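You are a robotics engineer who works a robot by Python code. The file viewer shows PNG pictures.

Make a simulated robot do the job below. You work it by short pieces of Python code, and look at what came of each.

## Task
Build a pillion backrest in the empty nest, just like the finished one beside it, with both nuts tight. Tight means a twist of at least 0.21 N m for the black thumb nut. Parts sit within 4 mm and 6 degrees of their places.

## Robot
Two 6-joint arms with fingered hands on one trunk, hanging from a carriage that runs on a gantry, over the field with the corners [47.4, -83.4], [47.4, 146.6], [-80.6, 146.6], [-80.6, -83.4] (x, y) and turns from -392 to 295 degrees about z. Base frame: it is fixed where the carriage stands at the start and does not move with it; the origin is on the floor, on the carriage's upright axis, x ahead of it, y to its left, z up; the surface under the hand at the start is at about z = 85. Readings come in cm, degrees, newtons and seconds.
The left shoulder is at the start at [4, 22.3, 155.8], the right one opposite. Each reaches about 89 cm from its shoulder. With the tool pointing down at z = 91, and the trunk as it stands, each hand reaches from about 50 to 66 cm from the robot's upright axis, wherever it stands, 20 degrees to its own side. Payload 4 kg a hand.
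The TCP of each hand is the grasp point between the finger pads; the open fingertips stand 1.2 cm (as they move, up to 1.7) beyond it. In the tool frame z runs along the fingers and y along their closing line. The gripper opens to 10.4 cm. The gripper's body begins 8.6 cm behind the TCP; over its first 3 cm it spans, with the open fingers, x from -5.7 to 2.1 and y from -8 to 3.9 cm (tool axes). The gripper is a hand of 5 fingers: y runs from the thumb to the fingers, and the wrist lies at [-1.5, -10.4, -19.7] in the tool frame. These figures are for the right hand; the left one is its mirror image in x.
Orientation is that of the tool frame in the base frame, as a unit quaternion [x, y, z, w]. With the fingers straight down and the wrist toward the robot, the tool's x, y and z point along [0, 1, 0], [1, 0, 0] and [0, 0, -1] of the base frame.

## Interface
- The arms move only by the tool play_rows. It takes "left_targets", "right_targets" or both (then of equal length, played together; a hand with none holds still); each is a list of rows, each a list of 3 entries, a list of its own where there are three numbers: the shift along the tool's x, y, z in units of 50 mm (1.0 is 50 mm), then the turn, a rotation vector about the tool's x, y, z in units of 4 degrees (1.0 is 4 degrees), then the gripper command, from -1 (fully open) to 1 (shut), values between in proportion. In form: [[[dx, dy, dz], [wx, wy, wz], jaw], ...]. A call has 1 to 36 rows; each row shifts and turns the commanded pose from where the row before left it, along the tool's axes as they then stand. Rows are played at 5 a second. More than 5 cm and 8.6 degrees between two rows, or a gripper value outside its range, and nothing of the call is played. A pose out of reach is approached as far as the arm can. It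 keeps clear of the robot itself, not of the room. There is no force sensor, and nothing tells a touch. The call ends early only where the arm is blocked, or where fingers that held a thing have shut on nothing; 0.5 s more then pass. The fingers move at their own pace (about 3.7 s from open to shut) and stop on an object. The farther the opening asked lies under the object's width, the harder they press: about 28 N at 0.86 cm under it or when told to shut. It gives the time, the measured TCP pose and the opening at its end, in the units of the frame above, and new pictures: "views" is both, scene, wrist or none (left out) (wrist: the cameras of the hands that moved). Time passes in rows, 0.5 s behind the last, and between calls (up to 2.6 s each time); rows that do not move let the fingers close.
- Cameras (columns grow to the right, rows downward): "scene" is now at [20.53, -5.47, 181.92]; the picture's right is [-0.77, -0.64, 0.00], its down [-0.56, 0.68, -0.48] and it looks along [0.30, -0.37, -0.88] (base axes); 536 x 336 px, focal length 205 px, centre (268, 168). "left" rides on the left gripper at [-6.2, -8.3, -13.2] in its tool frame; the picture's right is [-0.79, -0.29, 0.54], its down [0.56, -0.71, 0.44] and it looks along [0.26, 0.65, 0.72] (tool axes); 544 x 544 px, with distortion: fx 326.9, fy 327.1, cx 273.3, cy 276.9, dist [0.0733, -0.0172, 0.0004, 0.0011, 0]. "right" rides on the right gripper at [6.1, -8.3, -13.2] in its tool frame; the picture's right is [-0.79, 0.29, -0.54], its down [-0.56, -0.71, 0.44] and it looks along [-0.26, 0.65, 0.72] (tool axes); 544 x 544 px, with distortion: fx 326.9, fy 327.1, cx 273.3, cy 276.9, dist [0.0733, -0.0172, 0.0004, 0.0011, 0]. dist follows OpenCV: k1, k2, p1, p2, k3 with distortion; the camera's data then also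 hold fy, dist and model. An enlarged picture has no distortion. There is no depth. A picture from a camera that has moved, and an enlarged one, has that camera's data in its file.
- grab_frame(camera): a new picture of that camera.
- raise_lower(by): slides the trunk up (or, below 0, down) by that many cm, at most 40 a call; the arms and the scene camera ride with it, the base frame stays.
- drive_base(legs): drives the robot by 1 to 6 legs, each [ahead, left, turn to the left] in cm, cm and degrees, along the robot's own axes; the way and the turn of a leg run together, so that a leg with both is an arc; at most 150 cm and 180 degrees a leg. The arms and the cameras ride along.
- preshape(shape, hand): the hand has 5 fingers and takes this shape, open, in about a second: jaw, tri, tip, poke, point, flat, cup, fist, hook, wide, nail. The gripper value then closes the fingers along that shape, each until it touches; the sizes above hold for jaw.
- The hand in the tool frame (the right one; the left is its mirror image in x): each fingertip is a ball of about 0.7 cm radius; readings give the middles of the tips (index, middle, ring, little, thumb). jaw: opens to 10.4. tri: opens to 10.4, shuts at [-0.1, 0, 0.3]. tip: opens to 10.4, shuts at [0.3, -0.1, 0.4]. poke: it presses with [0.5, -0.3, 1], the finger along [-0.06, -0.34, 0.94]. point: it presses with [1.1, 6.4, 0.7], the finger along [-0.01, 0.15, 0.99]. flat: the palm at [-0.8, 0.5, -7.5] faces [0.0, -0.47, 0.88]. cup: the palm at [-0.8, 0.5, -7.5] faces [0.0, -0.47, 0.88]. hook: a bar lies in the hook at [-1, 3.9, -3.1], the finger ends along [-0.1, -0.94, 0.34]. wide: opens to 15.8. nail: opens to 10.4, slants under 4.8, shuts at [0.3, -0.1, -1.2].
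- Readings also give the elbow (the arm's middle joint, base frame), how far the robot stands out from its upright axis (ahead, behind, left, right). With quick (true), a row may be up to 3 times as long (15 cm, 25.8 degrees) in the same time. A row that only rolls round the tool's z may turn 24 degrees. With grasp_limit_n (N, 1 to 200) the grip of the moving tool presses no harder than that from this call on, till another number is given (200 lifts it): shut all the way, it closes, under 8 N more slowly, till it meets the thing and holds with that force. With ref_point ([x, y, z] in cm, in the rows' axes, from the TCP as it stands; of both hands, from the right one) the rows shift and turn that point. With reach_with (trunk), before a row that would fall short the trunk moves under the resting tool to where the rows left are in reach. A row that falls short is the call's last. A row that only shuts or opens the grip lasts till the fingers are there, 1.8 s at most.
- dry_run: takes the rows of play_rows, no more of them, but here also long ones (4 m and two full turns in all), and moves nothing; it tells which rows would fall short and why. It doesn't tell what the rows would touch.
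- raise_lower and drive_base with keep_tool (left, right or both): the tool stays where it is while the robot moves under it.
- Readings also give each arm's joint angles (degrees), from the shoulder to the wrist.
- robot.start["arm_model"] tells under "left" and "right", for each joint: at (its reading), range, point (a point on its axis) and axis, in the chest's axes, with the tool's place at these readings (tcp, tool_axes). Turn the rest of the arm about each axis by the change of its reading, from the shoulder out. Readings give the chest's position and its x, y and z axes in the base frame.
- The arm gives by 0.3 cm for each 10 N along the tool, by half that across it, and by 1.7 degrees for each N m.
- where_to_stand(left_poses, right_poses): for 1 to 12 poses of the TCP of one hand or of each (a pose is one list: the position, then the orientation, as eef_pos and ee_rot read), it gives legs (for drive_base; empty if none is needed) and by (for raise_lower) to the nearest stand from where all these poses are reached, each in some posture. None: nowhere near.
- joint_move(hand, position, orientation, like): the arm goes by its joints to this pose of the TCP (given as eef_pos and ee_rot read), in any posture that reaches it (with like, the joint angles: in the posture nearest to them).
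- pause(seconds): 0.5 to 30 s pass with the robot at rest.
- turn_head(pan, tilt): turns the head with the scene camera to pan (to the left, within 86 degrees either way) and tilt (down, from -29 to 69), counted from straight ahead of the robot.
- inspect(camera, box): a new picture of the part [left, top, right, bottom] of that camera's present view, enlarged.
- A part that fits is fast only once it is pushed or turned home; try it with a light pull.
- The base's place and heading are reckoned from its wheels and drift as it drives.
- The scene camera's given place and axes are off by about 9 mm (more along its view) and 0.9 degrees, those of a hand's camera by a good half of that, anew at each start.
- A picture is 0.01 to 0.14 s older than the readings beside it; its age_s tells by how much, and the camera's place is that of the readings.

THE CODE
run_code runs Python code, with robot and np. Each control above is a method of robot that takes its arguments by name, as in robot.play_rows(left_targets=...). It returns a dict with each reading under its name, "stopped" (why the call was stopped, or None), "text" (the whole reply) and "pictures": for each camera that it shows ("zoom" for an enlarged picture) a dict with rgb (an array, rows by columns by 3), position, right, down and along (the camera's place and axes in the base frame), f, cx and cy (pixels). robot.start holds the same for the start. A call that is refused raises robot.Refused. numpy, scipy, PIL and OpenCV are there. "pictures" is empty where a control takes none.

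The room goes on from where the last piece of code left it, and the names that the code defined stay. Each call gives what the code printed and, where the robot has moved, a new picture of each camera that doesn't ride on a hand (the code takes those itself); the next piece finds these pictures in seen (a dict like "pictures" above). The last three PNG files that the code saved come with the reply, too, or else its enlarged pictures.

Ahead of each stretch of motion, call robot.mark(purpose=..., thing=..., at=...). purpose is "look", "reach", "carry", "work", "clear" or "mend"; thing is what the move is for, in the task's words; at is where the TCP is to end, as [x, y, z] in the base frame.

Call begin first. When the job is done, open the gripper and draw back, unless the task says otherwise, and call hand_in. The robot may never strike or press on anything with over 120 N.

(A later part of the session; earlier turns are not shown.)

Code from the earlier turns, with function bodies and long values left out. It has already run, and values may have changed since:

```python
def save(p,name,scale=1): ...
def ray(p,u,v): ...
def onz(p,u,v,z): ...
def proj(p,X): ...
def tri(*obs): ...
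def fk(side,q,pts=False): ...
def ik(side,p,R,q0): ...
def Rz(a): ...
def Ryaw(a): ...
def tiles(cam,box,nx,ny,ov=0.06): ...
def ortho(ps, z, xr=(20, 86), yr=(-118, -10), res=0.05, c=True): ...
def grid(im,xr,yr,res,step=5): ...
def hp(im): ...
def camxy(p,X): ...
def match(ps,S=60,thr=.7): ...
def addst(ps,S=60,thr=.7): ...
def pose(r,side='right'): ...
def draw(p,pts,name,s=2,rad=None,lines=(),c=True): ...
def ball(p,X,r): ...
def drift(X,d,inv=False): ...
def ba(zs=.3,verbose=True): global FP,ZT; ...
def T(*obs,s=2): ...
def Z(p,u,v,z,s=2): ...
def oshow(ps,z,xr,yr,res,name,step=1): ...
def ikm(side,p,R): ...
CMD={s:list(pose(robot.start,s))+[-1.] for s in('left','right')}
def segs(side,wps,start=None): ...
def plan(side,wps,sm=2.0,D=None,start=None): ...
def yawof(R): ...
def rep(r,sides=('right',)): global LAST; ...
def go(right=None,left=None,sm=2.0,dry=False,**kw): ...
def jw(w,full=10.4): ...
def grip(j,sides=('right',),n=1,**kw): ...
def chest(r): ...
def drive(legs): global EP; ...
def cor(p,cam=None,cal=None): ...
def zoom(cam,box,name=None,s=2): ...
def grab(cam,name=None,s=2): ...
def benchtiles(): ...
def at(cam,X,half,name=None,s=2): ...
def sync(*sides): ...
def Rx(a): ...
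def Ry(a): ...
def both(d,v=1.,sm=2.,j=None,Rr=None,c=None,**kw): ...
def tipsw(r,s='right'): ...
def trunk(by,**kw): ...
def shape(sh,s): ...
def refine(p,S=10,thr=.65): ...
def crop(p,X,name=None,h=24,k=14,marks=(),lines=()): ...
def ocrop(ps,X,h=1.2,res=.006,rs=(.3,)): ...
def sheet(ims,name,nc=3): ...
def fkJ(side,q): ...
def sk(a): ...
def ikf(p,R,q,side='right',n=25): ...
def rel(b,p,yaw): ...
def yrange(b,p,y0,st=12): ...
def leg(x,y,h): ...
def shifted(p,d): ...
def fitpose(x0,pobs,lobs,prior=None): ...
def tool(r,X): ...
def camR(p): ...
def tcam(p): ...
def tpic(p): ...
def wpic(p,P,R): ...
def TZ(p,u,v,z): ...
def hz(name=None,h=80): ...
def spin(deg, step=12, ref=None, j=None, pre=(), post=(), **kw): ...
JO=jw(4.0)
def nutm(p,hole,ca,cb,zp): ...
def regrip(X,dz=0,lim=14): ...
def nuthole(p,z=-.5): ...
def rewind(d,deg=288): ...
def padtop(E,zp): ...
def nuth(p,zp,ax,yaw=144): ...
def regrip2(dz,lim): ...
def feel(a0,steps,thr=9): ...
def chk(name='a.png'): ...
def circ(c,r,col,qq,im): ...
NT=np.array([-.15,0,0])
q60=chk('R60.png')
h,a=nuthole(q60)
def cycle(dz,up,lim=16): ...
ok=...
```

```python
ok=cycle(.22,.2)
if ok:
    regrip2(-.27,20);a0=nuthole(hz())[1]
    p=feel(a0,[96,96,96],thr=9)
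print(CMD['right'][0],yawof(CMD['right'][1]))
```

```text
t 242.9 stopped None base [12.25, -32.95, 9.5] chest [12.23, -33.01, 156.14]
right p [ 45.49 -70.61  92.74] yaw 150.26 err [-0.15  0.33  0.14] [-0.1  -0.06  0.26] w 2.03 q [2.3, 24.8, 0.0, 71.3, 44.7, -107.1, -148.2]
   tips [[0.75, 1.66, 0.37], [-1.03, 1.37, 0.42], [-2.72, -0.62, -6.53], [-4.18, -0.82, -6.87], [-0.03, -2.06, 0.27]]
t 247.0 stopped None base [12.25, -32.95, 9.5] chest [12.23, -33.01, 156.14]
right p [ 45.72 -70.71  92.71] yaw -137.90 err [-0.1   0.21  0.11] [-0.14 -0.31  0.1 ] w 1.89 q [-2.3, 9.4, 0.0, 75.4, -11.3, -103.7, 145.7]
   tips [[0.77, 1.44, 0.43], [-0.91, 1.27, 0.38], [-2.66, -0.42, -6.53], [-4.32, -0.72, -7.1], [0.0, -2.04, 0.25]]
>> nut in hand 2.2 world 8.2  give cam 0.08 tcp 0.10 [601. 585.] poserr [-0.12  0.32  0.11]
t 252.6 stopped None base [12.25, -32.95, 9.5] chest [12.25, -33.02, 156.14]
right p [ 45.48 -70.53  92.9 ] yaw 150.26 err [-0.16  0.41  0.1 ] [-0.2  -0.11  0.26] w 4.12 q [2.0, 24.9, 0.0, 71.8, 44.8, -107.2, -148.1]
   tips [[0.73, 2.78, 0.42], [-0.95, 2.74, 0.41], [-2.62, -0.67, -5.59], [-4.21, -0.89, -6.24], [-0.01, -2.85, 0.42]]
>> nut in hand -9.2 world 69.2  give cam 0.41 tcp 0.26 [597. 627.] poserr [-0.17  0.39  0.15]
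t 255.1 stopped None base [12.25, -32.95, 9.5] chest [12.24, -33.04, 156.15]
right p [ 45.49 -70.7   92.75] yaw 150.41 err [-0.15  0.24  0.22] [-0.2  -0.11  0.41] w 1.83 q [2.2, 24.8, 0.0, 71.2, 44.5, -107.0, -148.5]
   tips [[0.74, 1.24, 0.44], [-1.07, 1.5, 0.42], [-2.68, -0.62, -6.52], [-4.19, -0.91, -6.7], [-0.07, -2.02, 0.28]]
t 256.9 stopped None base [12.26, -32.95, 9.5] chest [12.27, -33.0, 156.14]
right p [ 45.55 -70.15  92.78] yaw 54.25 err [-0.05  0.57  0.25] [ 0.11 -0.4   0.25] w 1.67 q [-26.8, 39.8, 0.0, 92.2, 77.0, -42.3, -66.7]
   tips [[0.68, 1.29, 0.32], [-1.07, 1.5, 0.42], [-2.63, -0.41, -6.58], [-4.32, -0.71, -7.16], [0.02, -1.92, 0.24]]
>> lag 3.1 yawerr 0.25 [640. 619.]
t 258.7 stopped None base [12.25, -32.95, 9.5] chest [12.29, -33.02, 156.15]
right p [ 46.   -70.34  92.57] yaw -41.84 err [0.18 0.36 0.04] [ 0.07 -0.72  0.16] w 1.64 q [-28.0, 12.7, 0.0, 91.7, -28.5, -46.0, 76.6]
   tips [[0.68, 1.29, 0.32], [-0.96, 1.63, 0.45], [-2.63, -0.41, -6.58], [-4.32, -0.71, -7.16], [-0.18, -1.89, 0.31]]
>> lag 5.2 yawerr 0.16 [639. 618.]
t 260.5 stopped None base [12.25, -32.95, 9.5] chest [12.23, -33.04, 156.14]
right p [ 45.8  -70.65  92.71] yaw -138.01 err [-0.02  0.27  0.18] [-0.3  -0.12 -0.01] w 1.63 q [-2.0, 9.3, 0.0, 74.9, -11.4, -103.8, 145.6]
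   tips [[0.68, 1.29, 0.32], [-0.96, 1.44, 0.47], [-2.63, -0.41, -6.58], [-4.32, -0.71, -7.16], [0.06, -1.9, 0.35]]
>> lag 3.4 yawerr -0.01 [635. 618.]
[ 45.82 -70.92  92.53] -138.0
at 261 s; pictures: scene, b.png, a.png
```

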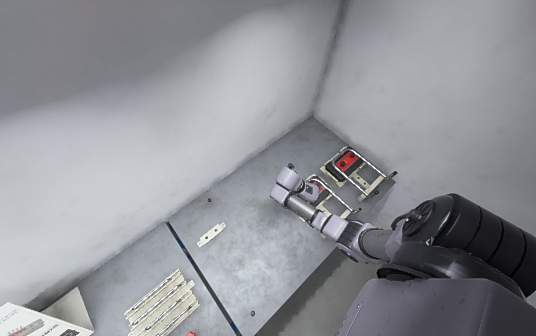

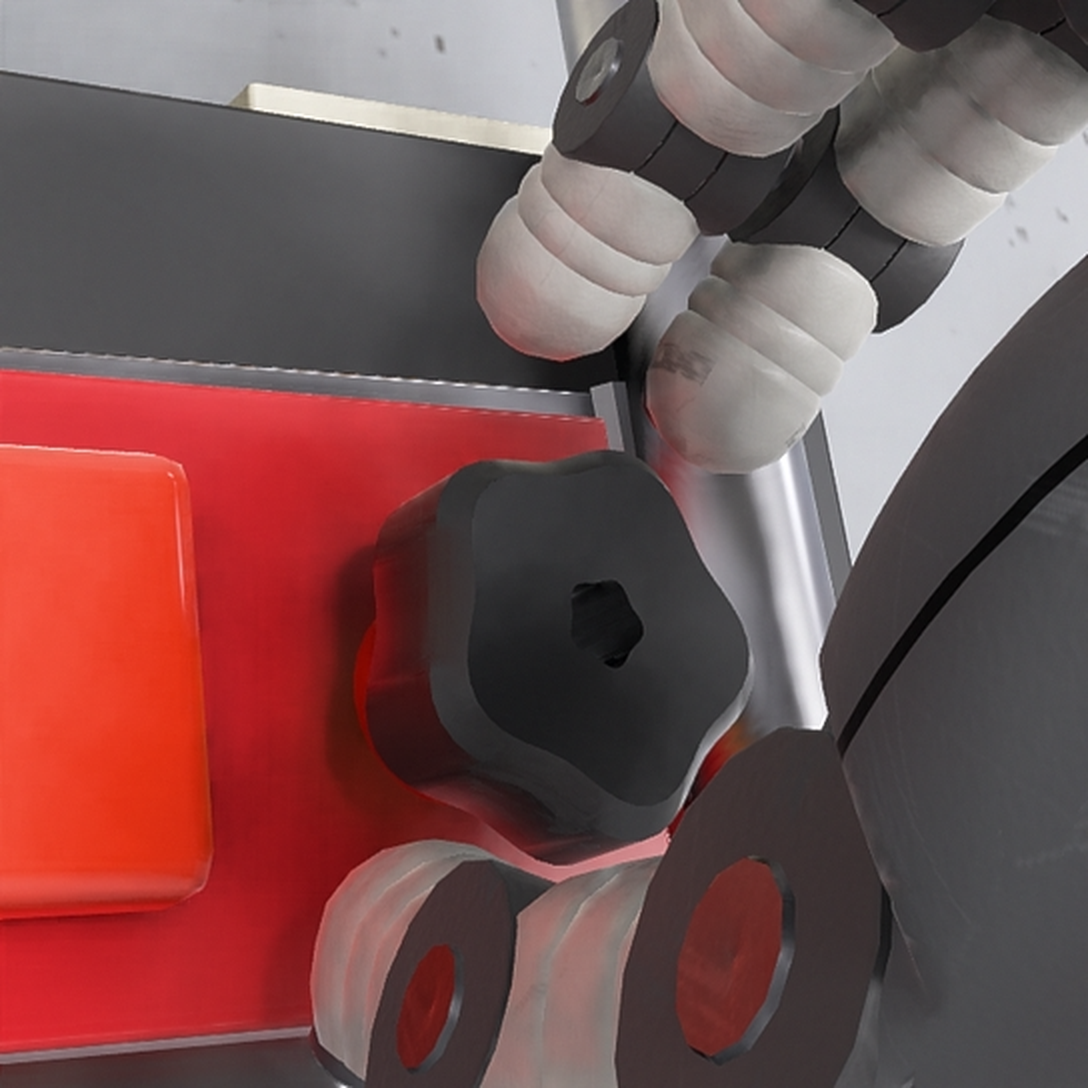

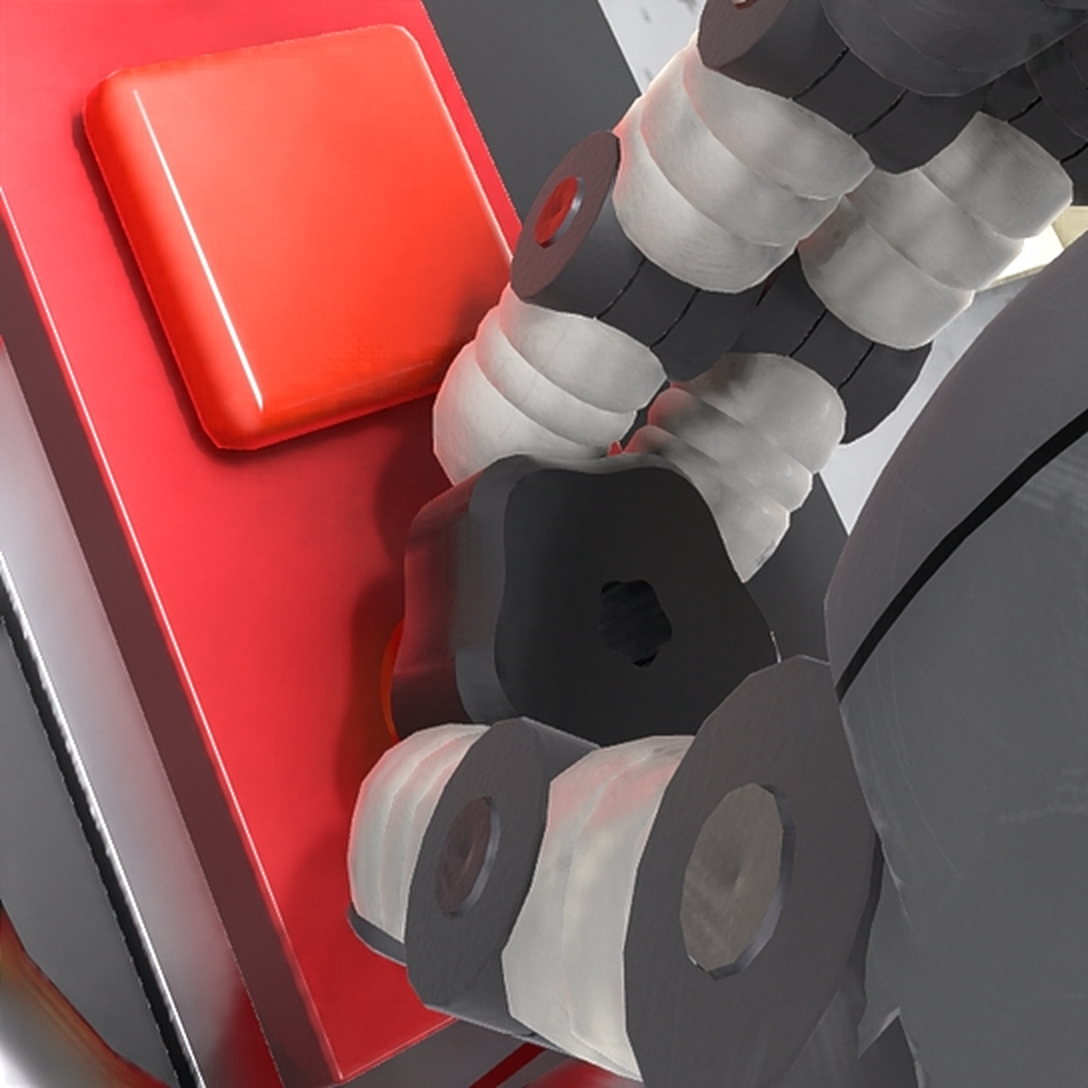

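```python
rewind([0,0,.27]);p=chk('b.png')
regrip2(-.35,24);p=chk('c.png');a0=nuthole(p)[1]
p=feel(a0,[96,32],thr=11)
print(CMD['right'][0],yawof(CMD['right'][1]))
```

```text
t 266.8 stopped None base [12.25, -32.95, 9.5] chest [12.25, -33.03, 156.15]
right p [ 45.47 -70.61  93.03] yaw 150.16 err [-0.17  0.33  0.23] [ 0.11 -0.2   0.16] w 4.14 q [1.9, 25.2, 0.0, 71.9, 45.4, -107.2, -148.1]
   tips [[0.85, 2.7, 0.41], [-1.0, 2.69, 0.41], [-2.61, -0.74, -5.62], [-4.13, -1.01, -6.17], [0.02, -2.9, 0.27]]
>> nut in hand -2.5 world 3.7  give cam 0.14 tcp 0.16 [631. 618.] poserr [-0.12  0.29  0.26]
t 268.5 stopped None base [12.25, -32.95, 9.5] chest [12.23, -33.02, 156.14]
right p [ 45.39 -70.64  92.61] yaw 150.00 err [-0.25  0.3   0.16] [-0.24 -0.27  0.  ] w 1.79 q [2.2, 24.7, 0.0, 71.1, 44.5, -106.6, -148.2]
   tips [[0.63, 1.42, 0.41], [-1.04, 1.59, 0.4], [-2.59, -0.73, -5.99], [-4.22, -0.93, -6.63], [0.1, -1.72, 0.33]]
>> nut in hand -3.6 world 2.4  give cam 0.01 tcp 0.00 [641. 614.] poserr [-0.16  0.37  0.14]
t 271.7 stopped None base [12.25, -32.95, 9.5] chest [12.23, -32.99, 156.14]
right p [ 45.34 -70.19  92.66] yaw 54.11 err [-0.26  0.53  0.21] [ 0.11 -0.04  0.11] w 1.57 q [-26.8, 39.7, 0.0, 92.0, 76.8, -42.4, -66.6]
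   tips [[0.72, 1.29, 0.4], [-0.99, 1.69, 0.39], [-2.74, -0.55, -6.66], [-4.27, -0.8, -7.1], [-0.11, -1.82, 0.19]]
>> lag 11.6 yawerr 0.11 [664. 607.]
[ 45.6  -70.72  92.45] 54.0
at 272 s; pictures: scene, b.png, c.png, a.png
```

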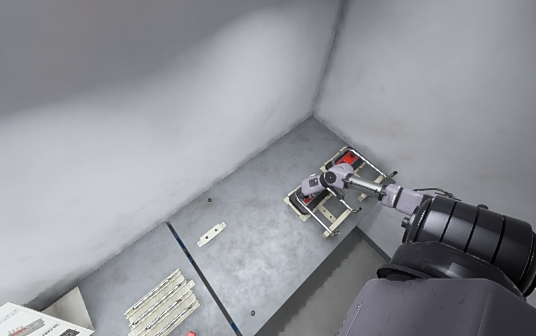

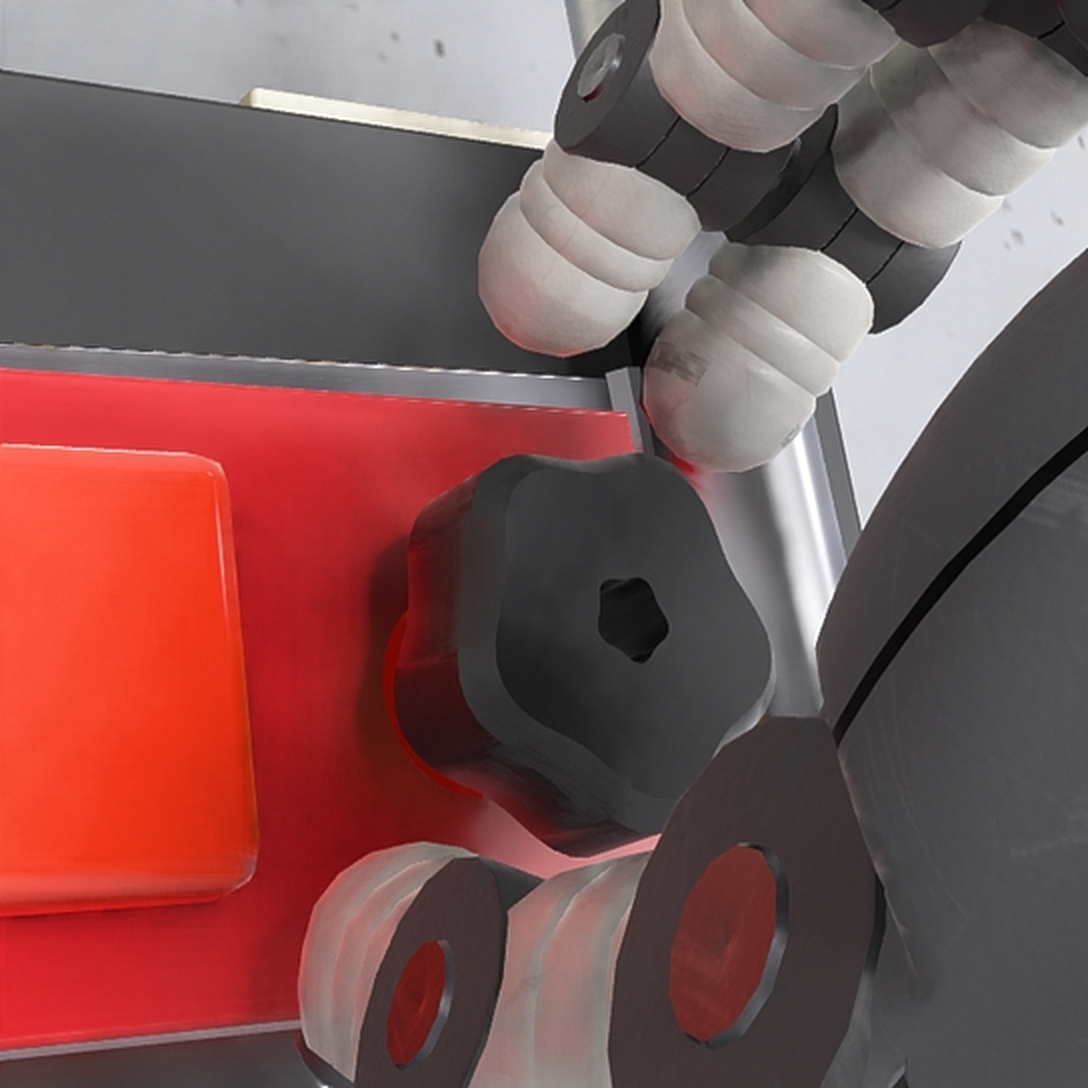

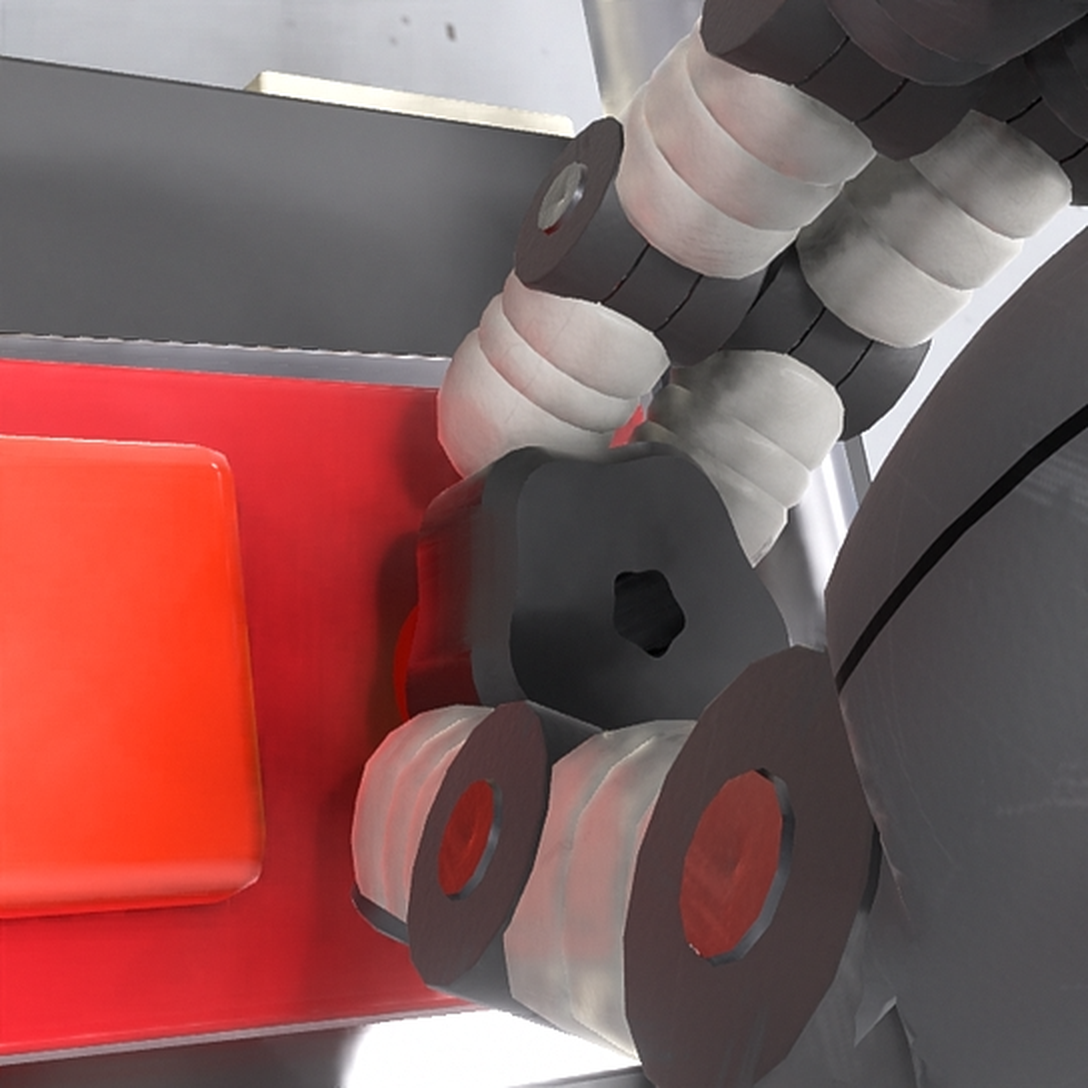

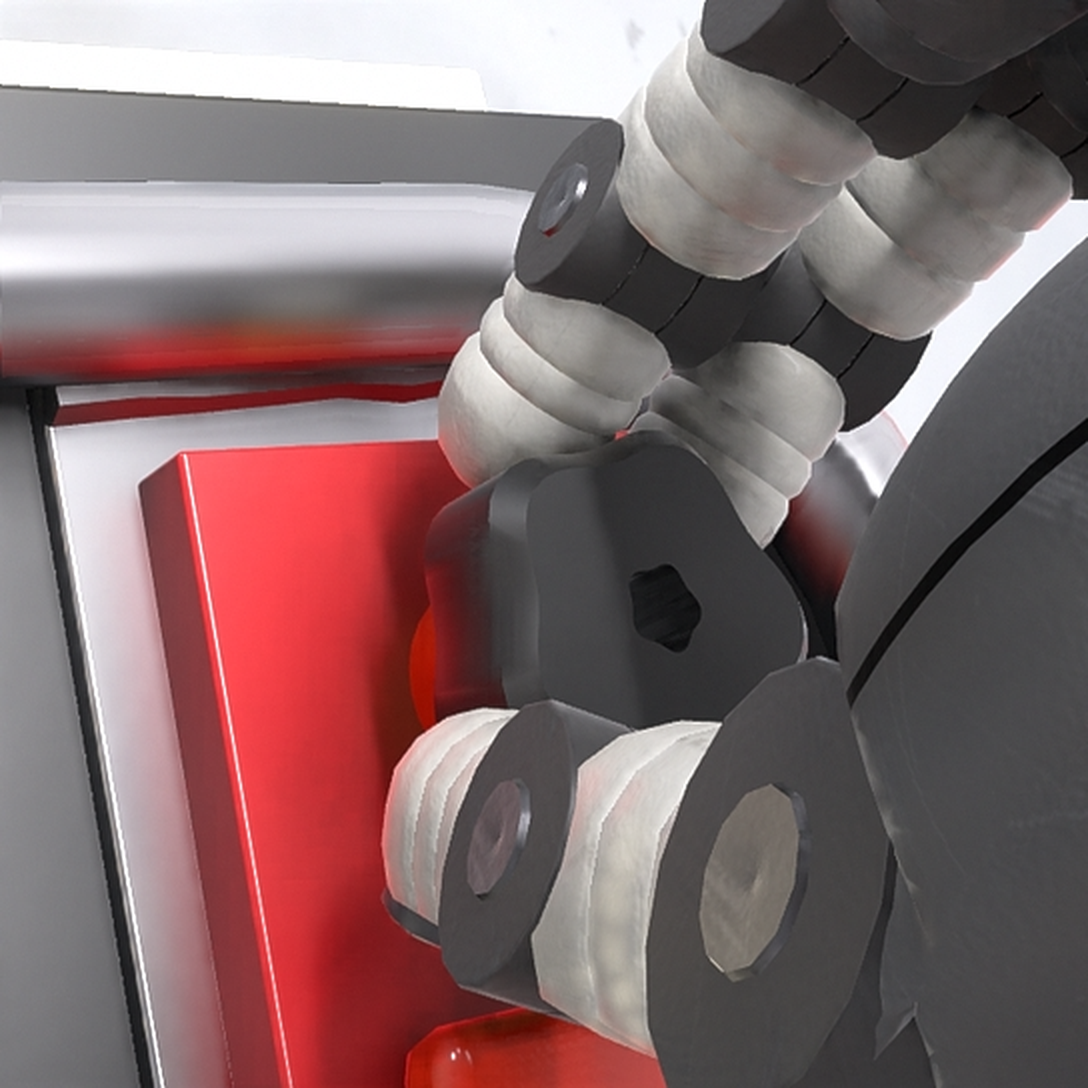

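```python
for k in range(6):
    r=spin(18,12);p=chk('a.png');a=(nuthole(p)[1]+20)%72-20
    if a>17 or r['right_width']<1.3: break
print(yawof(CMD['right'][1]))
```

```text
t 272.6 stopped None base [12.25, -32.95, 9.5] chest [12.24, -32.96, 156.15]
right p [ 45.48 -69.96  92.54] yaw 36.51 err [-0.15  0.73  0.09] [ 0.2  -0.36  0.51] w 1.57 q [-31.2, 36.2, 0.0, 96.0, 61.2, -31.4, -42.2]
   tips [[0.61, 1.26, 0.29], [-0.99, 1.69, 0.39], [-2.74, -0.55, -6.66], [-4.27, -0.8, -7.1], [-0.02, -1.7, 0.19]]
>> nut in hand 13.5 world 50.0  give cam 0.49 tcp 0.51 [670. 614.] poserr [-0.11  0.69  0.14]
t 273.8 stopped None base [12.25, -32.95, 9.5] chest [12.26, -32.95, 156.14]
right p [ 45.63 -69.81  92.63] yaw 18.64 err [-0.04  0.86  0.18] [ 0.24 -0.46  0.64] w 1.6 q [-33.2, 29.6, 0.0, 97.1, 34.9, -25.9, -10.7]
   tips [[0.61, 1.26, 0.29], [-1.07, 1.76, 0.57], [-2.74, -0.55, -6.66], [-4.27, -0.8, -7.1], [-0.02, -1.7, 0.19]]
>> nut in hand 20.6 world 39.2  give cam 0.60 tcp 0.64 [682. 616.] poserr [-0.03  0.83  0.22]
17.999999999999996
at 274 s; pictures: scene, a.png
```

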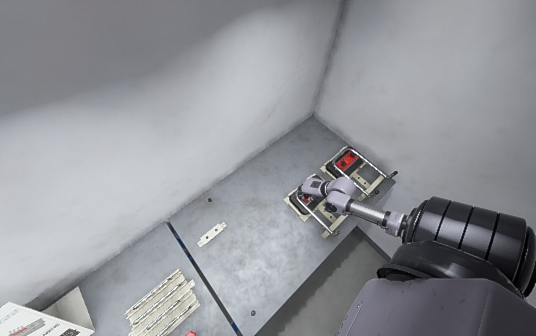

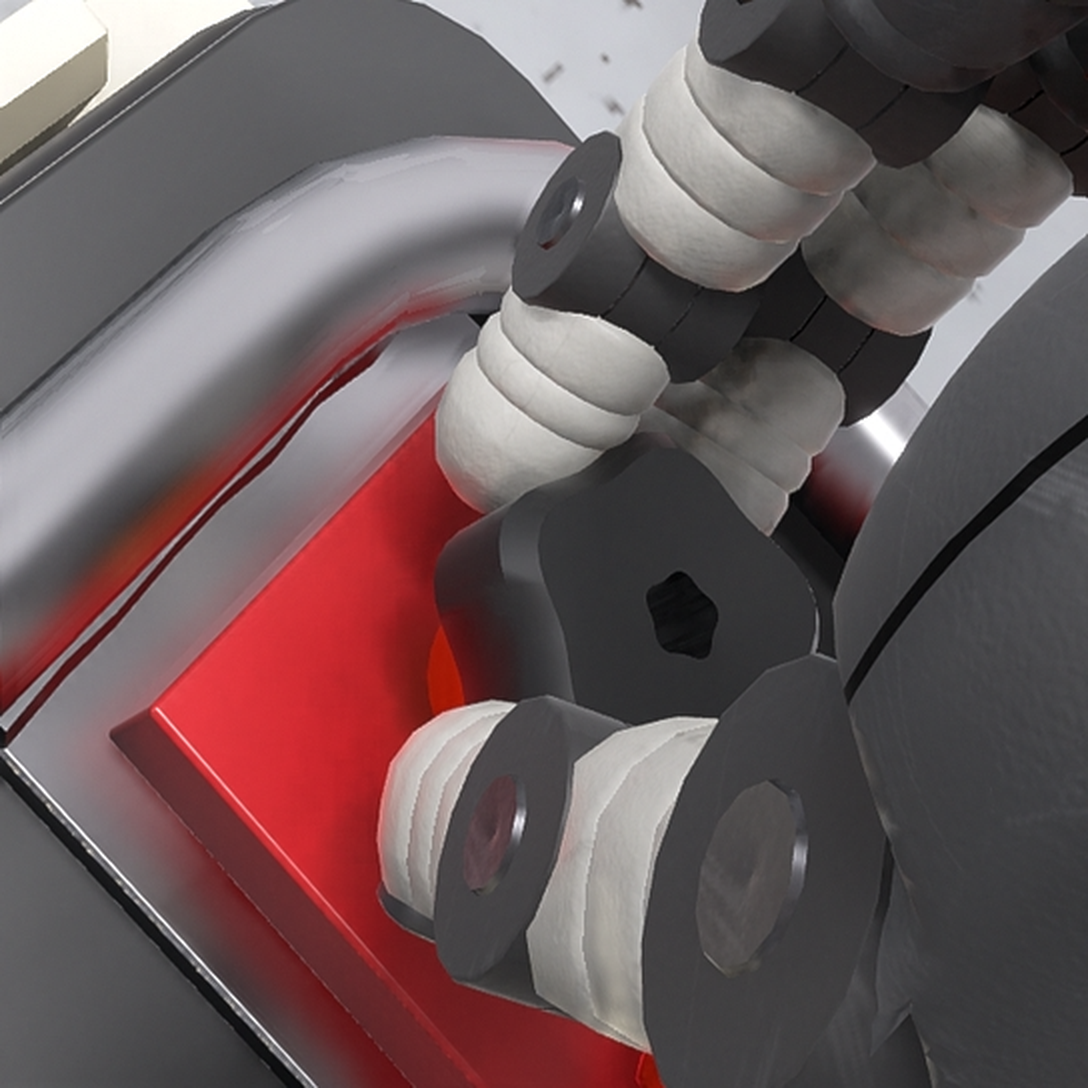

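```python
def spinsh(deg,d,n=3):
    p,R,j=CMD['right'];ref=np.r_[NT[:2],0];rows=[];d=np.array(d,float);Rk=R.copy()
    for k in range(n):
        rows.append([(Rk.T@d/n/5).tolist(),[0,0,deg/n/4],float(j)]);Rk=Rk@Rz(deg/n)
    r=robot.play_rows(right_targets=rows,ref_point=ref.tolist());CMD['right']=[p+d+R@ref-Rk@ref,Rk,j];rep(r);return r
r=spinsh(12,[0,-.35,0]);p=chk('a.png')
```

```text
t 274.7 stopped None base [12.25, -32.94, 9.5] chest [12.22, -33.02, 156.13]
right p [ 45.68 -70.06  92.65] yaw 6.81 err [-0.02  0.95  0.2 ] [ 0.76 -0.53  0.81] w 1.59 q [-33.4, 25.7, 0.0, 96.0, 17.0, -24.6, 11.4]
   tips [[0.61, 1.26, 0.29], [-1.07, 1.76, 0.57], [-2.74, -0.55, -6.66], [-4.27, -0.8, -7.1], [0.05, -1.64, 0.18]]
>> nut in hand 20.4 world 27.1  give cam 0.69 tcp 0.81 [670. 609.] poserr [0.04 0.91 0.18]
at 275 s; pictures: scene, a.png
```

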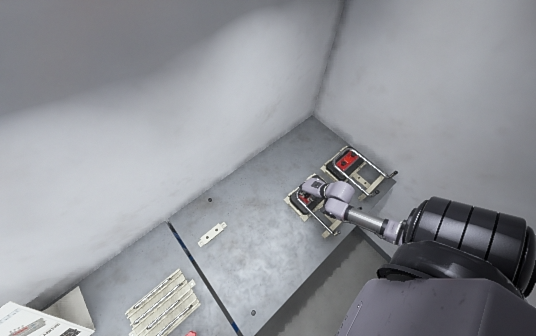

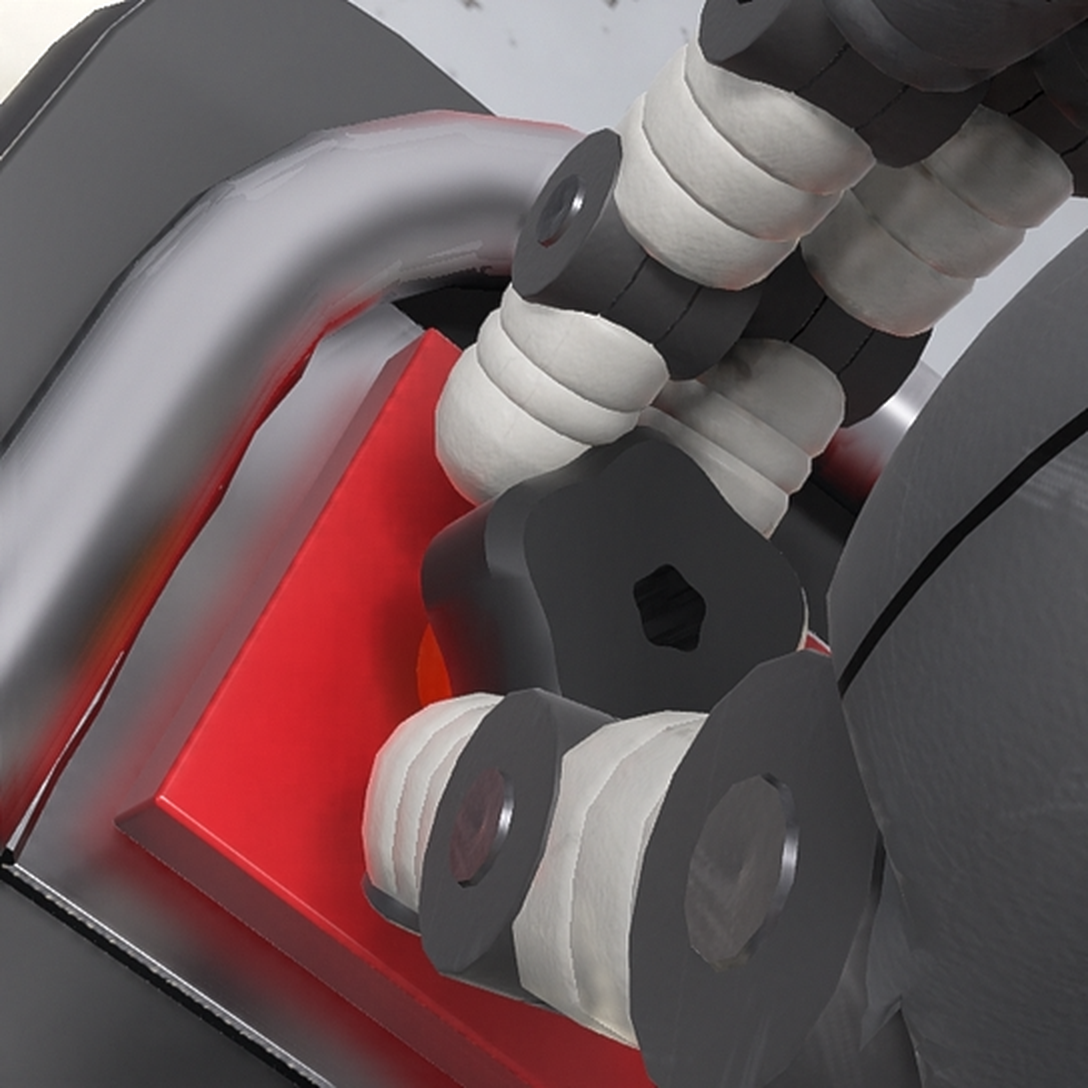

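```python
for k in range(4):
    r=spinsh(10,[0,0,0],2);p=chk('a.png');a=(nuthole(p)[1]+20)%72-20
    if a>27 or r['right_width']<1.3: break
print(yawof(CMD['right'][1]))
```

```text
t 275.6 stopped None base [12.27, -32.95, 9.5] chest [12.18, -33.06, 156.09]
right p [ 46.26 -70.01  92.71] yaw -3.49 err [0.53 1.   0.26] [ 0.52 -1.23  0.51] w 1.3 q [-32.8, 22.2, 0.0, 94.5, 0.6, -25.6, 30.8]
   tips [[0.58, 0.59, 0.1], [-1.02, 1.05, 0.35], [-2.74, -0.55, -6.66], [-4.27, -0.8, -7.1], [1.15, 0.02, -0.36]]
>> nut in hand -16.2 world 52.2  give cam 0.47 tcp 0.51 [752. 623.] poserr [0.53 1.1  0.23]
t 276.5 stopped None base [12.26, -32.95, 9.5] chest [12.22, -33.1, 156.1]
right p [ 46.62 -70.04  92.97] yaw -13.57 err [0.87 0.98 0.52] [ 0.58 -1.29  0.44] w 0.49 q [-31.8, 19.6, 0.0, 93.6, -11.2, -29.4, 47.0]
   tips [[0.59, 0.96, 0.32], [-1.01, 0.88, 0.35], [-2.74, -0.55, -6.66], [-4.27, -0.8, -7.1], [0.96, 0.36, -0.35]]
>> nut in hand -21.1 world 37.3  give cam 0.36 tcp 0.43 [732. 618.] poserr [0.9  0.97 0.56]
-14.000000000000002
at 276 s; pictures: scene, a.png
```

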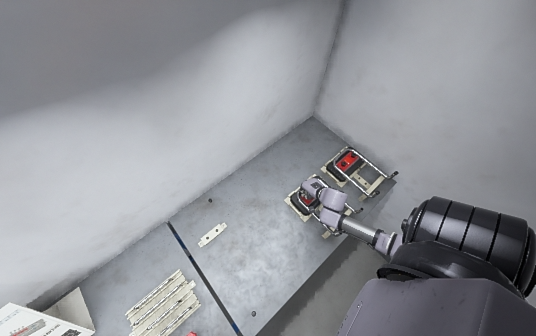

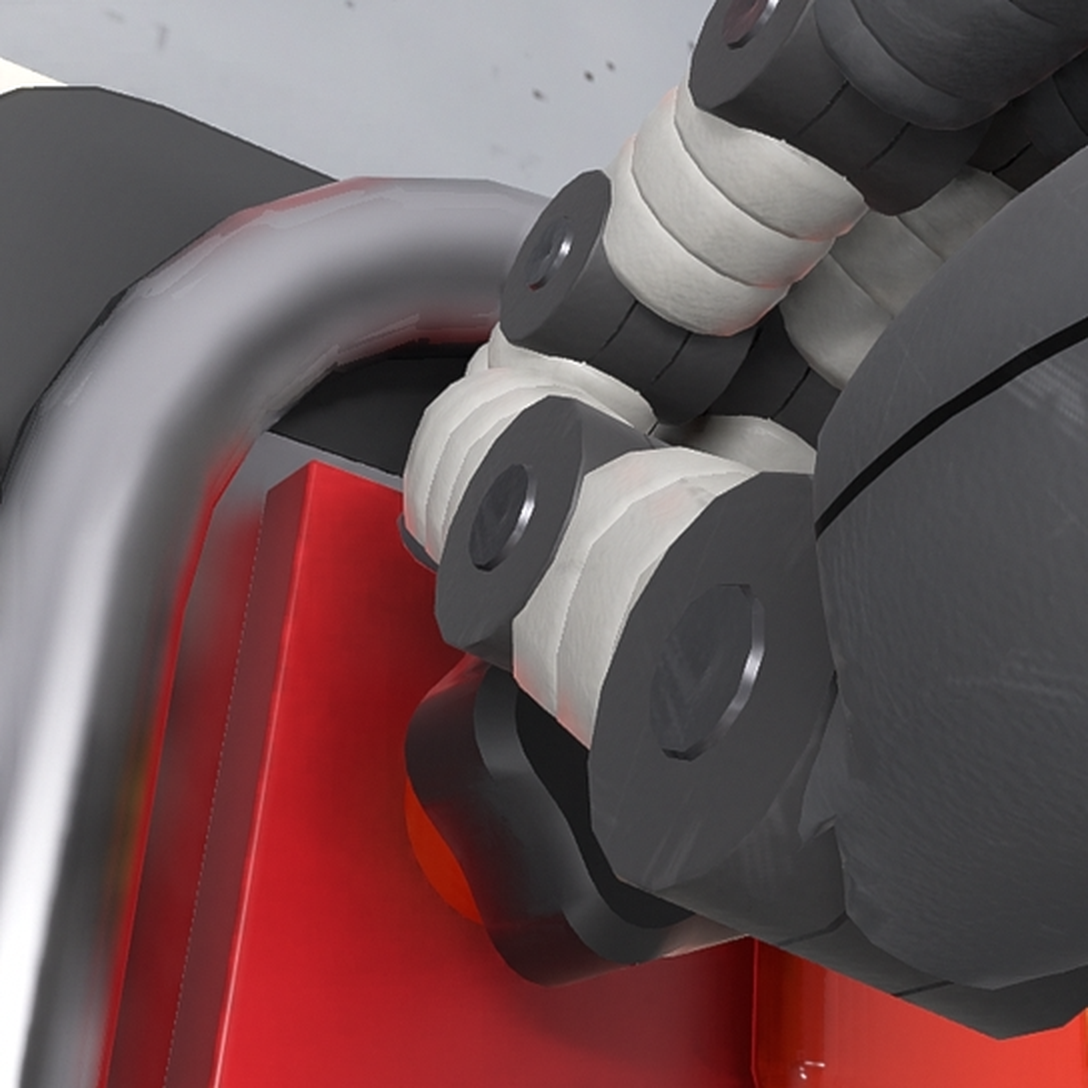

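```python
robot.mark(purpose='mend',thing='second black thumb nut',at=[45.7,-70.5,92.7])
P0,R0,_=CMD['right']
d=np.array([0,.15,.4])
r=robot.play_rows(right_targets=[[[0,0,0],[0,0,0],JO],[(R0.T@d/5).tolist(),[0,0,0],JO]]);CMD['right']=[P0+d,R0,JO];rep(r)
p=chk('a.png');h,a=nuthole(p)
for z in(-.3,-.15,0):print(TZ(p,*h,z))
```

```text
t 278.2 stopped None base [12.24, -32.96, 9.5] chest [12.23, -33.13, 156.09]
right p [ 45.71 -70.49  93.09] yaw -14.06 err [-0.04  0.38  0.24] [-0.18 -0.14 -0.06] w 4.55 q [-32.6, 19.8, 0.0, 94.4, -11.5, -30.6, 47.3]
   tips [[0.79, 2.7, 0.42], [-0.94, 2.68, 0.31], [-2.61, -0.63, -5.56], [-4.2, -1.0, -6.18], [0.01, -3.11, 0.34]]
>> nut in hand -34.0 world 23.9  give cam -0.09 tcp -0.06 [576. 586.] poserr [-0.03  0.38  0.2 ]
[ 0.07 -0.04 -0.3 ]
[ 0.    0.05 -0.15]
[-0.07  0.14  0.  ]
at 278 s; pictures: scene, a.png
```

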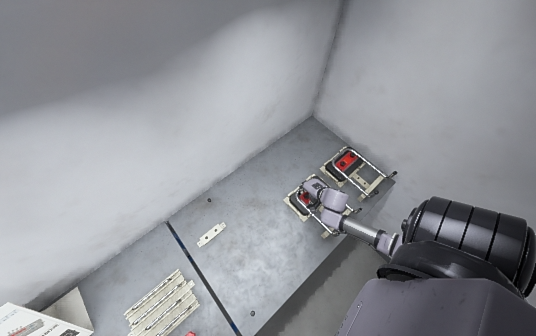

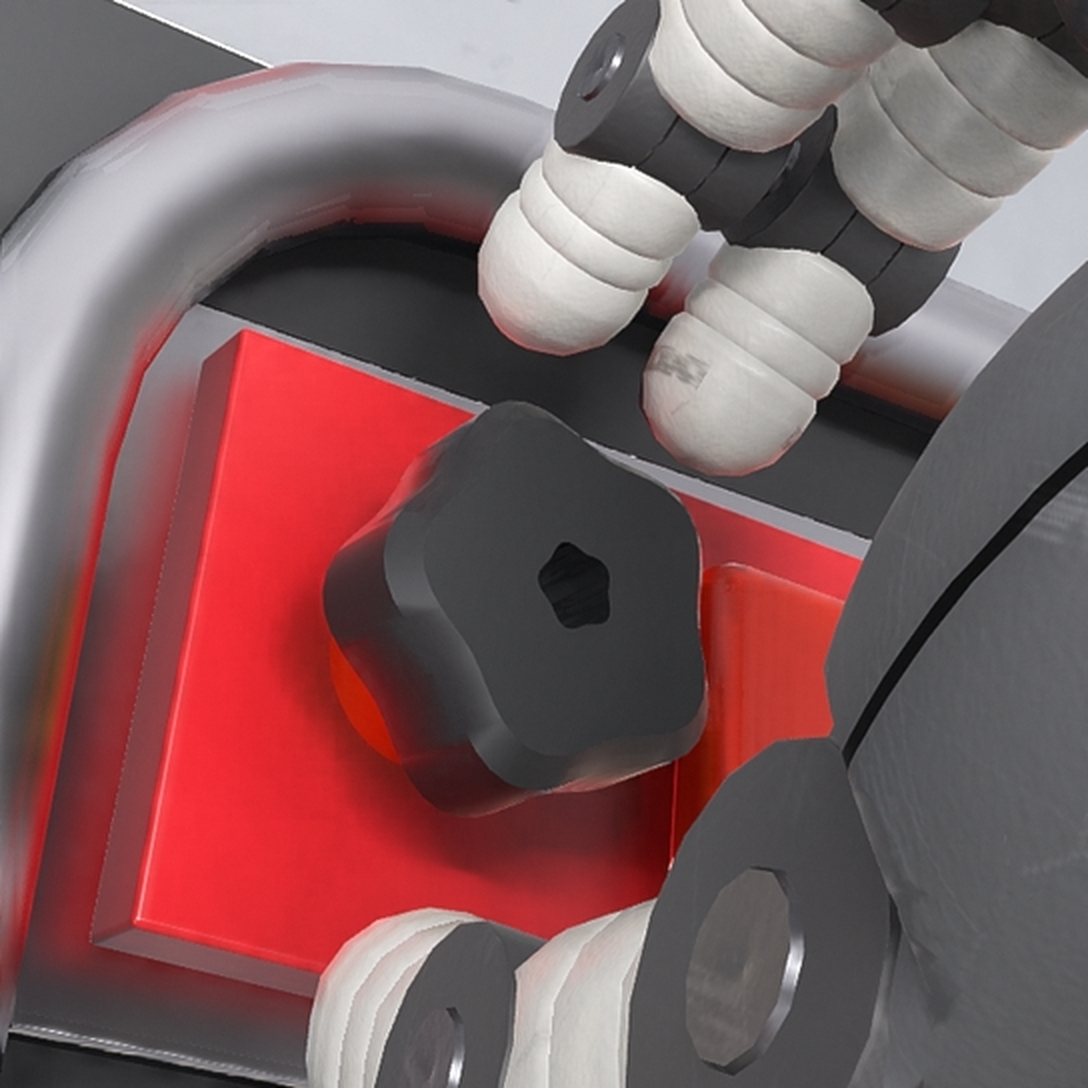

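```python
P0,R0,_=CMD['right'];Wn=P0+R0@[-.02,.08,0];R1=Ryaw(25);NT=np.array([-.2,-.02,0])
tgt=Wn-R1@NT
go(right=[dict(p=tgt,R=R1,j=JO),dict(p=tgt+[0,0,-.55],R=R1,j=jw(3.2),n=2)],sm=1)
p=chk('b.png')
r=grip(1,grasp_limit_n=25);p=chk('c.png')
robot.mark(purpose='work',thing='second black thumb nut',at=[45.7,-70.4,92.5])
r=spinsh(16,[0,0,0],3);p=chk('a.png')
```

```text
8 rows
t 280.1 stopped None base [12.25, -32.95, 9.5] chest [12.25, -33.11, 156.1]
right p [ 45.67 -70.35  92.45] yaw 25.01 err [-0.09  0.36  0.15] [-0.31 -0.48  0.  ] w 3.29 q [-32.4, 32.1, 0.0, 96.6, 44.8, -27.2, -22.6]
   tips [[0.74, 2.35, 0.42], [-1.02, 2.48, 0.48], [-2.61, -0.63, -5.56], [-4.18, -0.89, -6.2], [0.07, -2.39, 0.31]]
>> nut in hand -1.1 world 23.8  give cam -0.03 tcp 0.01 [620. 593.] poserr [-0.07  0.4   0.15]
t 281.8 stopped None base [12.25, -32.95, 9.5] chest [12.27, -33.1, 156.1]
right p [ 45.78 -70.29  92.59] yaw 24.91 err [0.02 0.42 0.29] [-0.18 -0.29 -0.09] w 1.66 q [-32.4, 32.0, 0.0, 96.6, 44.7, -27.2, -22.4]
   tips [[0.73, 1.23, 0.56], [-0.96, 1.29, 0.27], [-2.64, -0.74, -6.07], [-4.21, -0.81, -6.59], [0.02, -2.07, 0.29]]
>> nut in hand 0.0 world 24.9  give cam -0.09 tcp -0.09 [623. 603.] poserr [0.03 0.43 0.26]
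t 282.9 stopped None base [12.25, -32.95, 9.5] chest [12.24, -33.03, 156.19]
right p [ 45.83 -70.07  92.56] yaw 9.41 err [0.01 0.63 0.26] [ 0.19 -0.31  0.41] w 1.35 q [-33.1, 26.2, 0.0, 96.0, 20.3, -25.1, 6.4]
   tips [[0.64, 1.02, 0.34], [-0.98, 1.41, 0.42], [-2.62, -0.4, -6.63], [-4.29, -0.71, -7.05], [-0.36, -2.11, 0.2]]
>> nut in hand 15.5 world 24.8  give cam 0.35 tcp 0.41 [645. 626.] poserr [0.06 0.62 0.23]
at 283 s; pictures: scene, b.png, c.png, a.png
```

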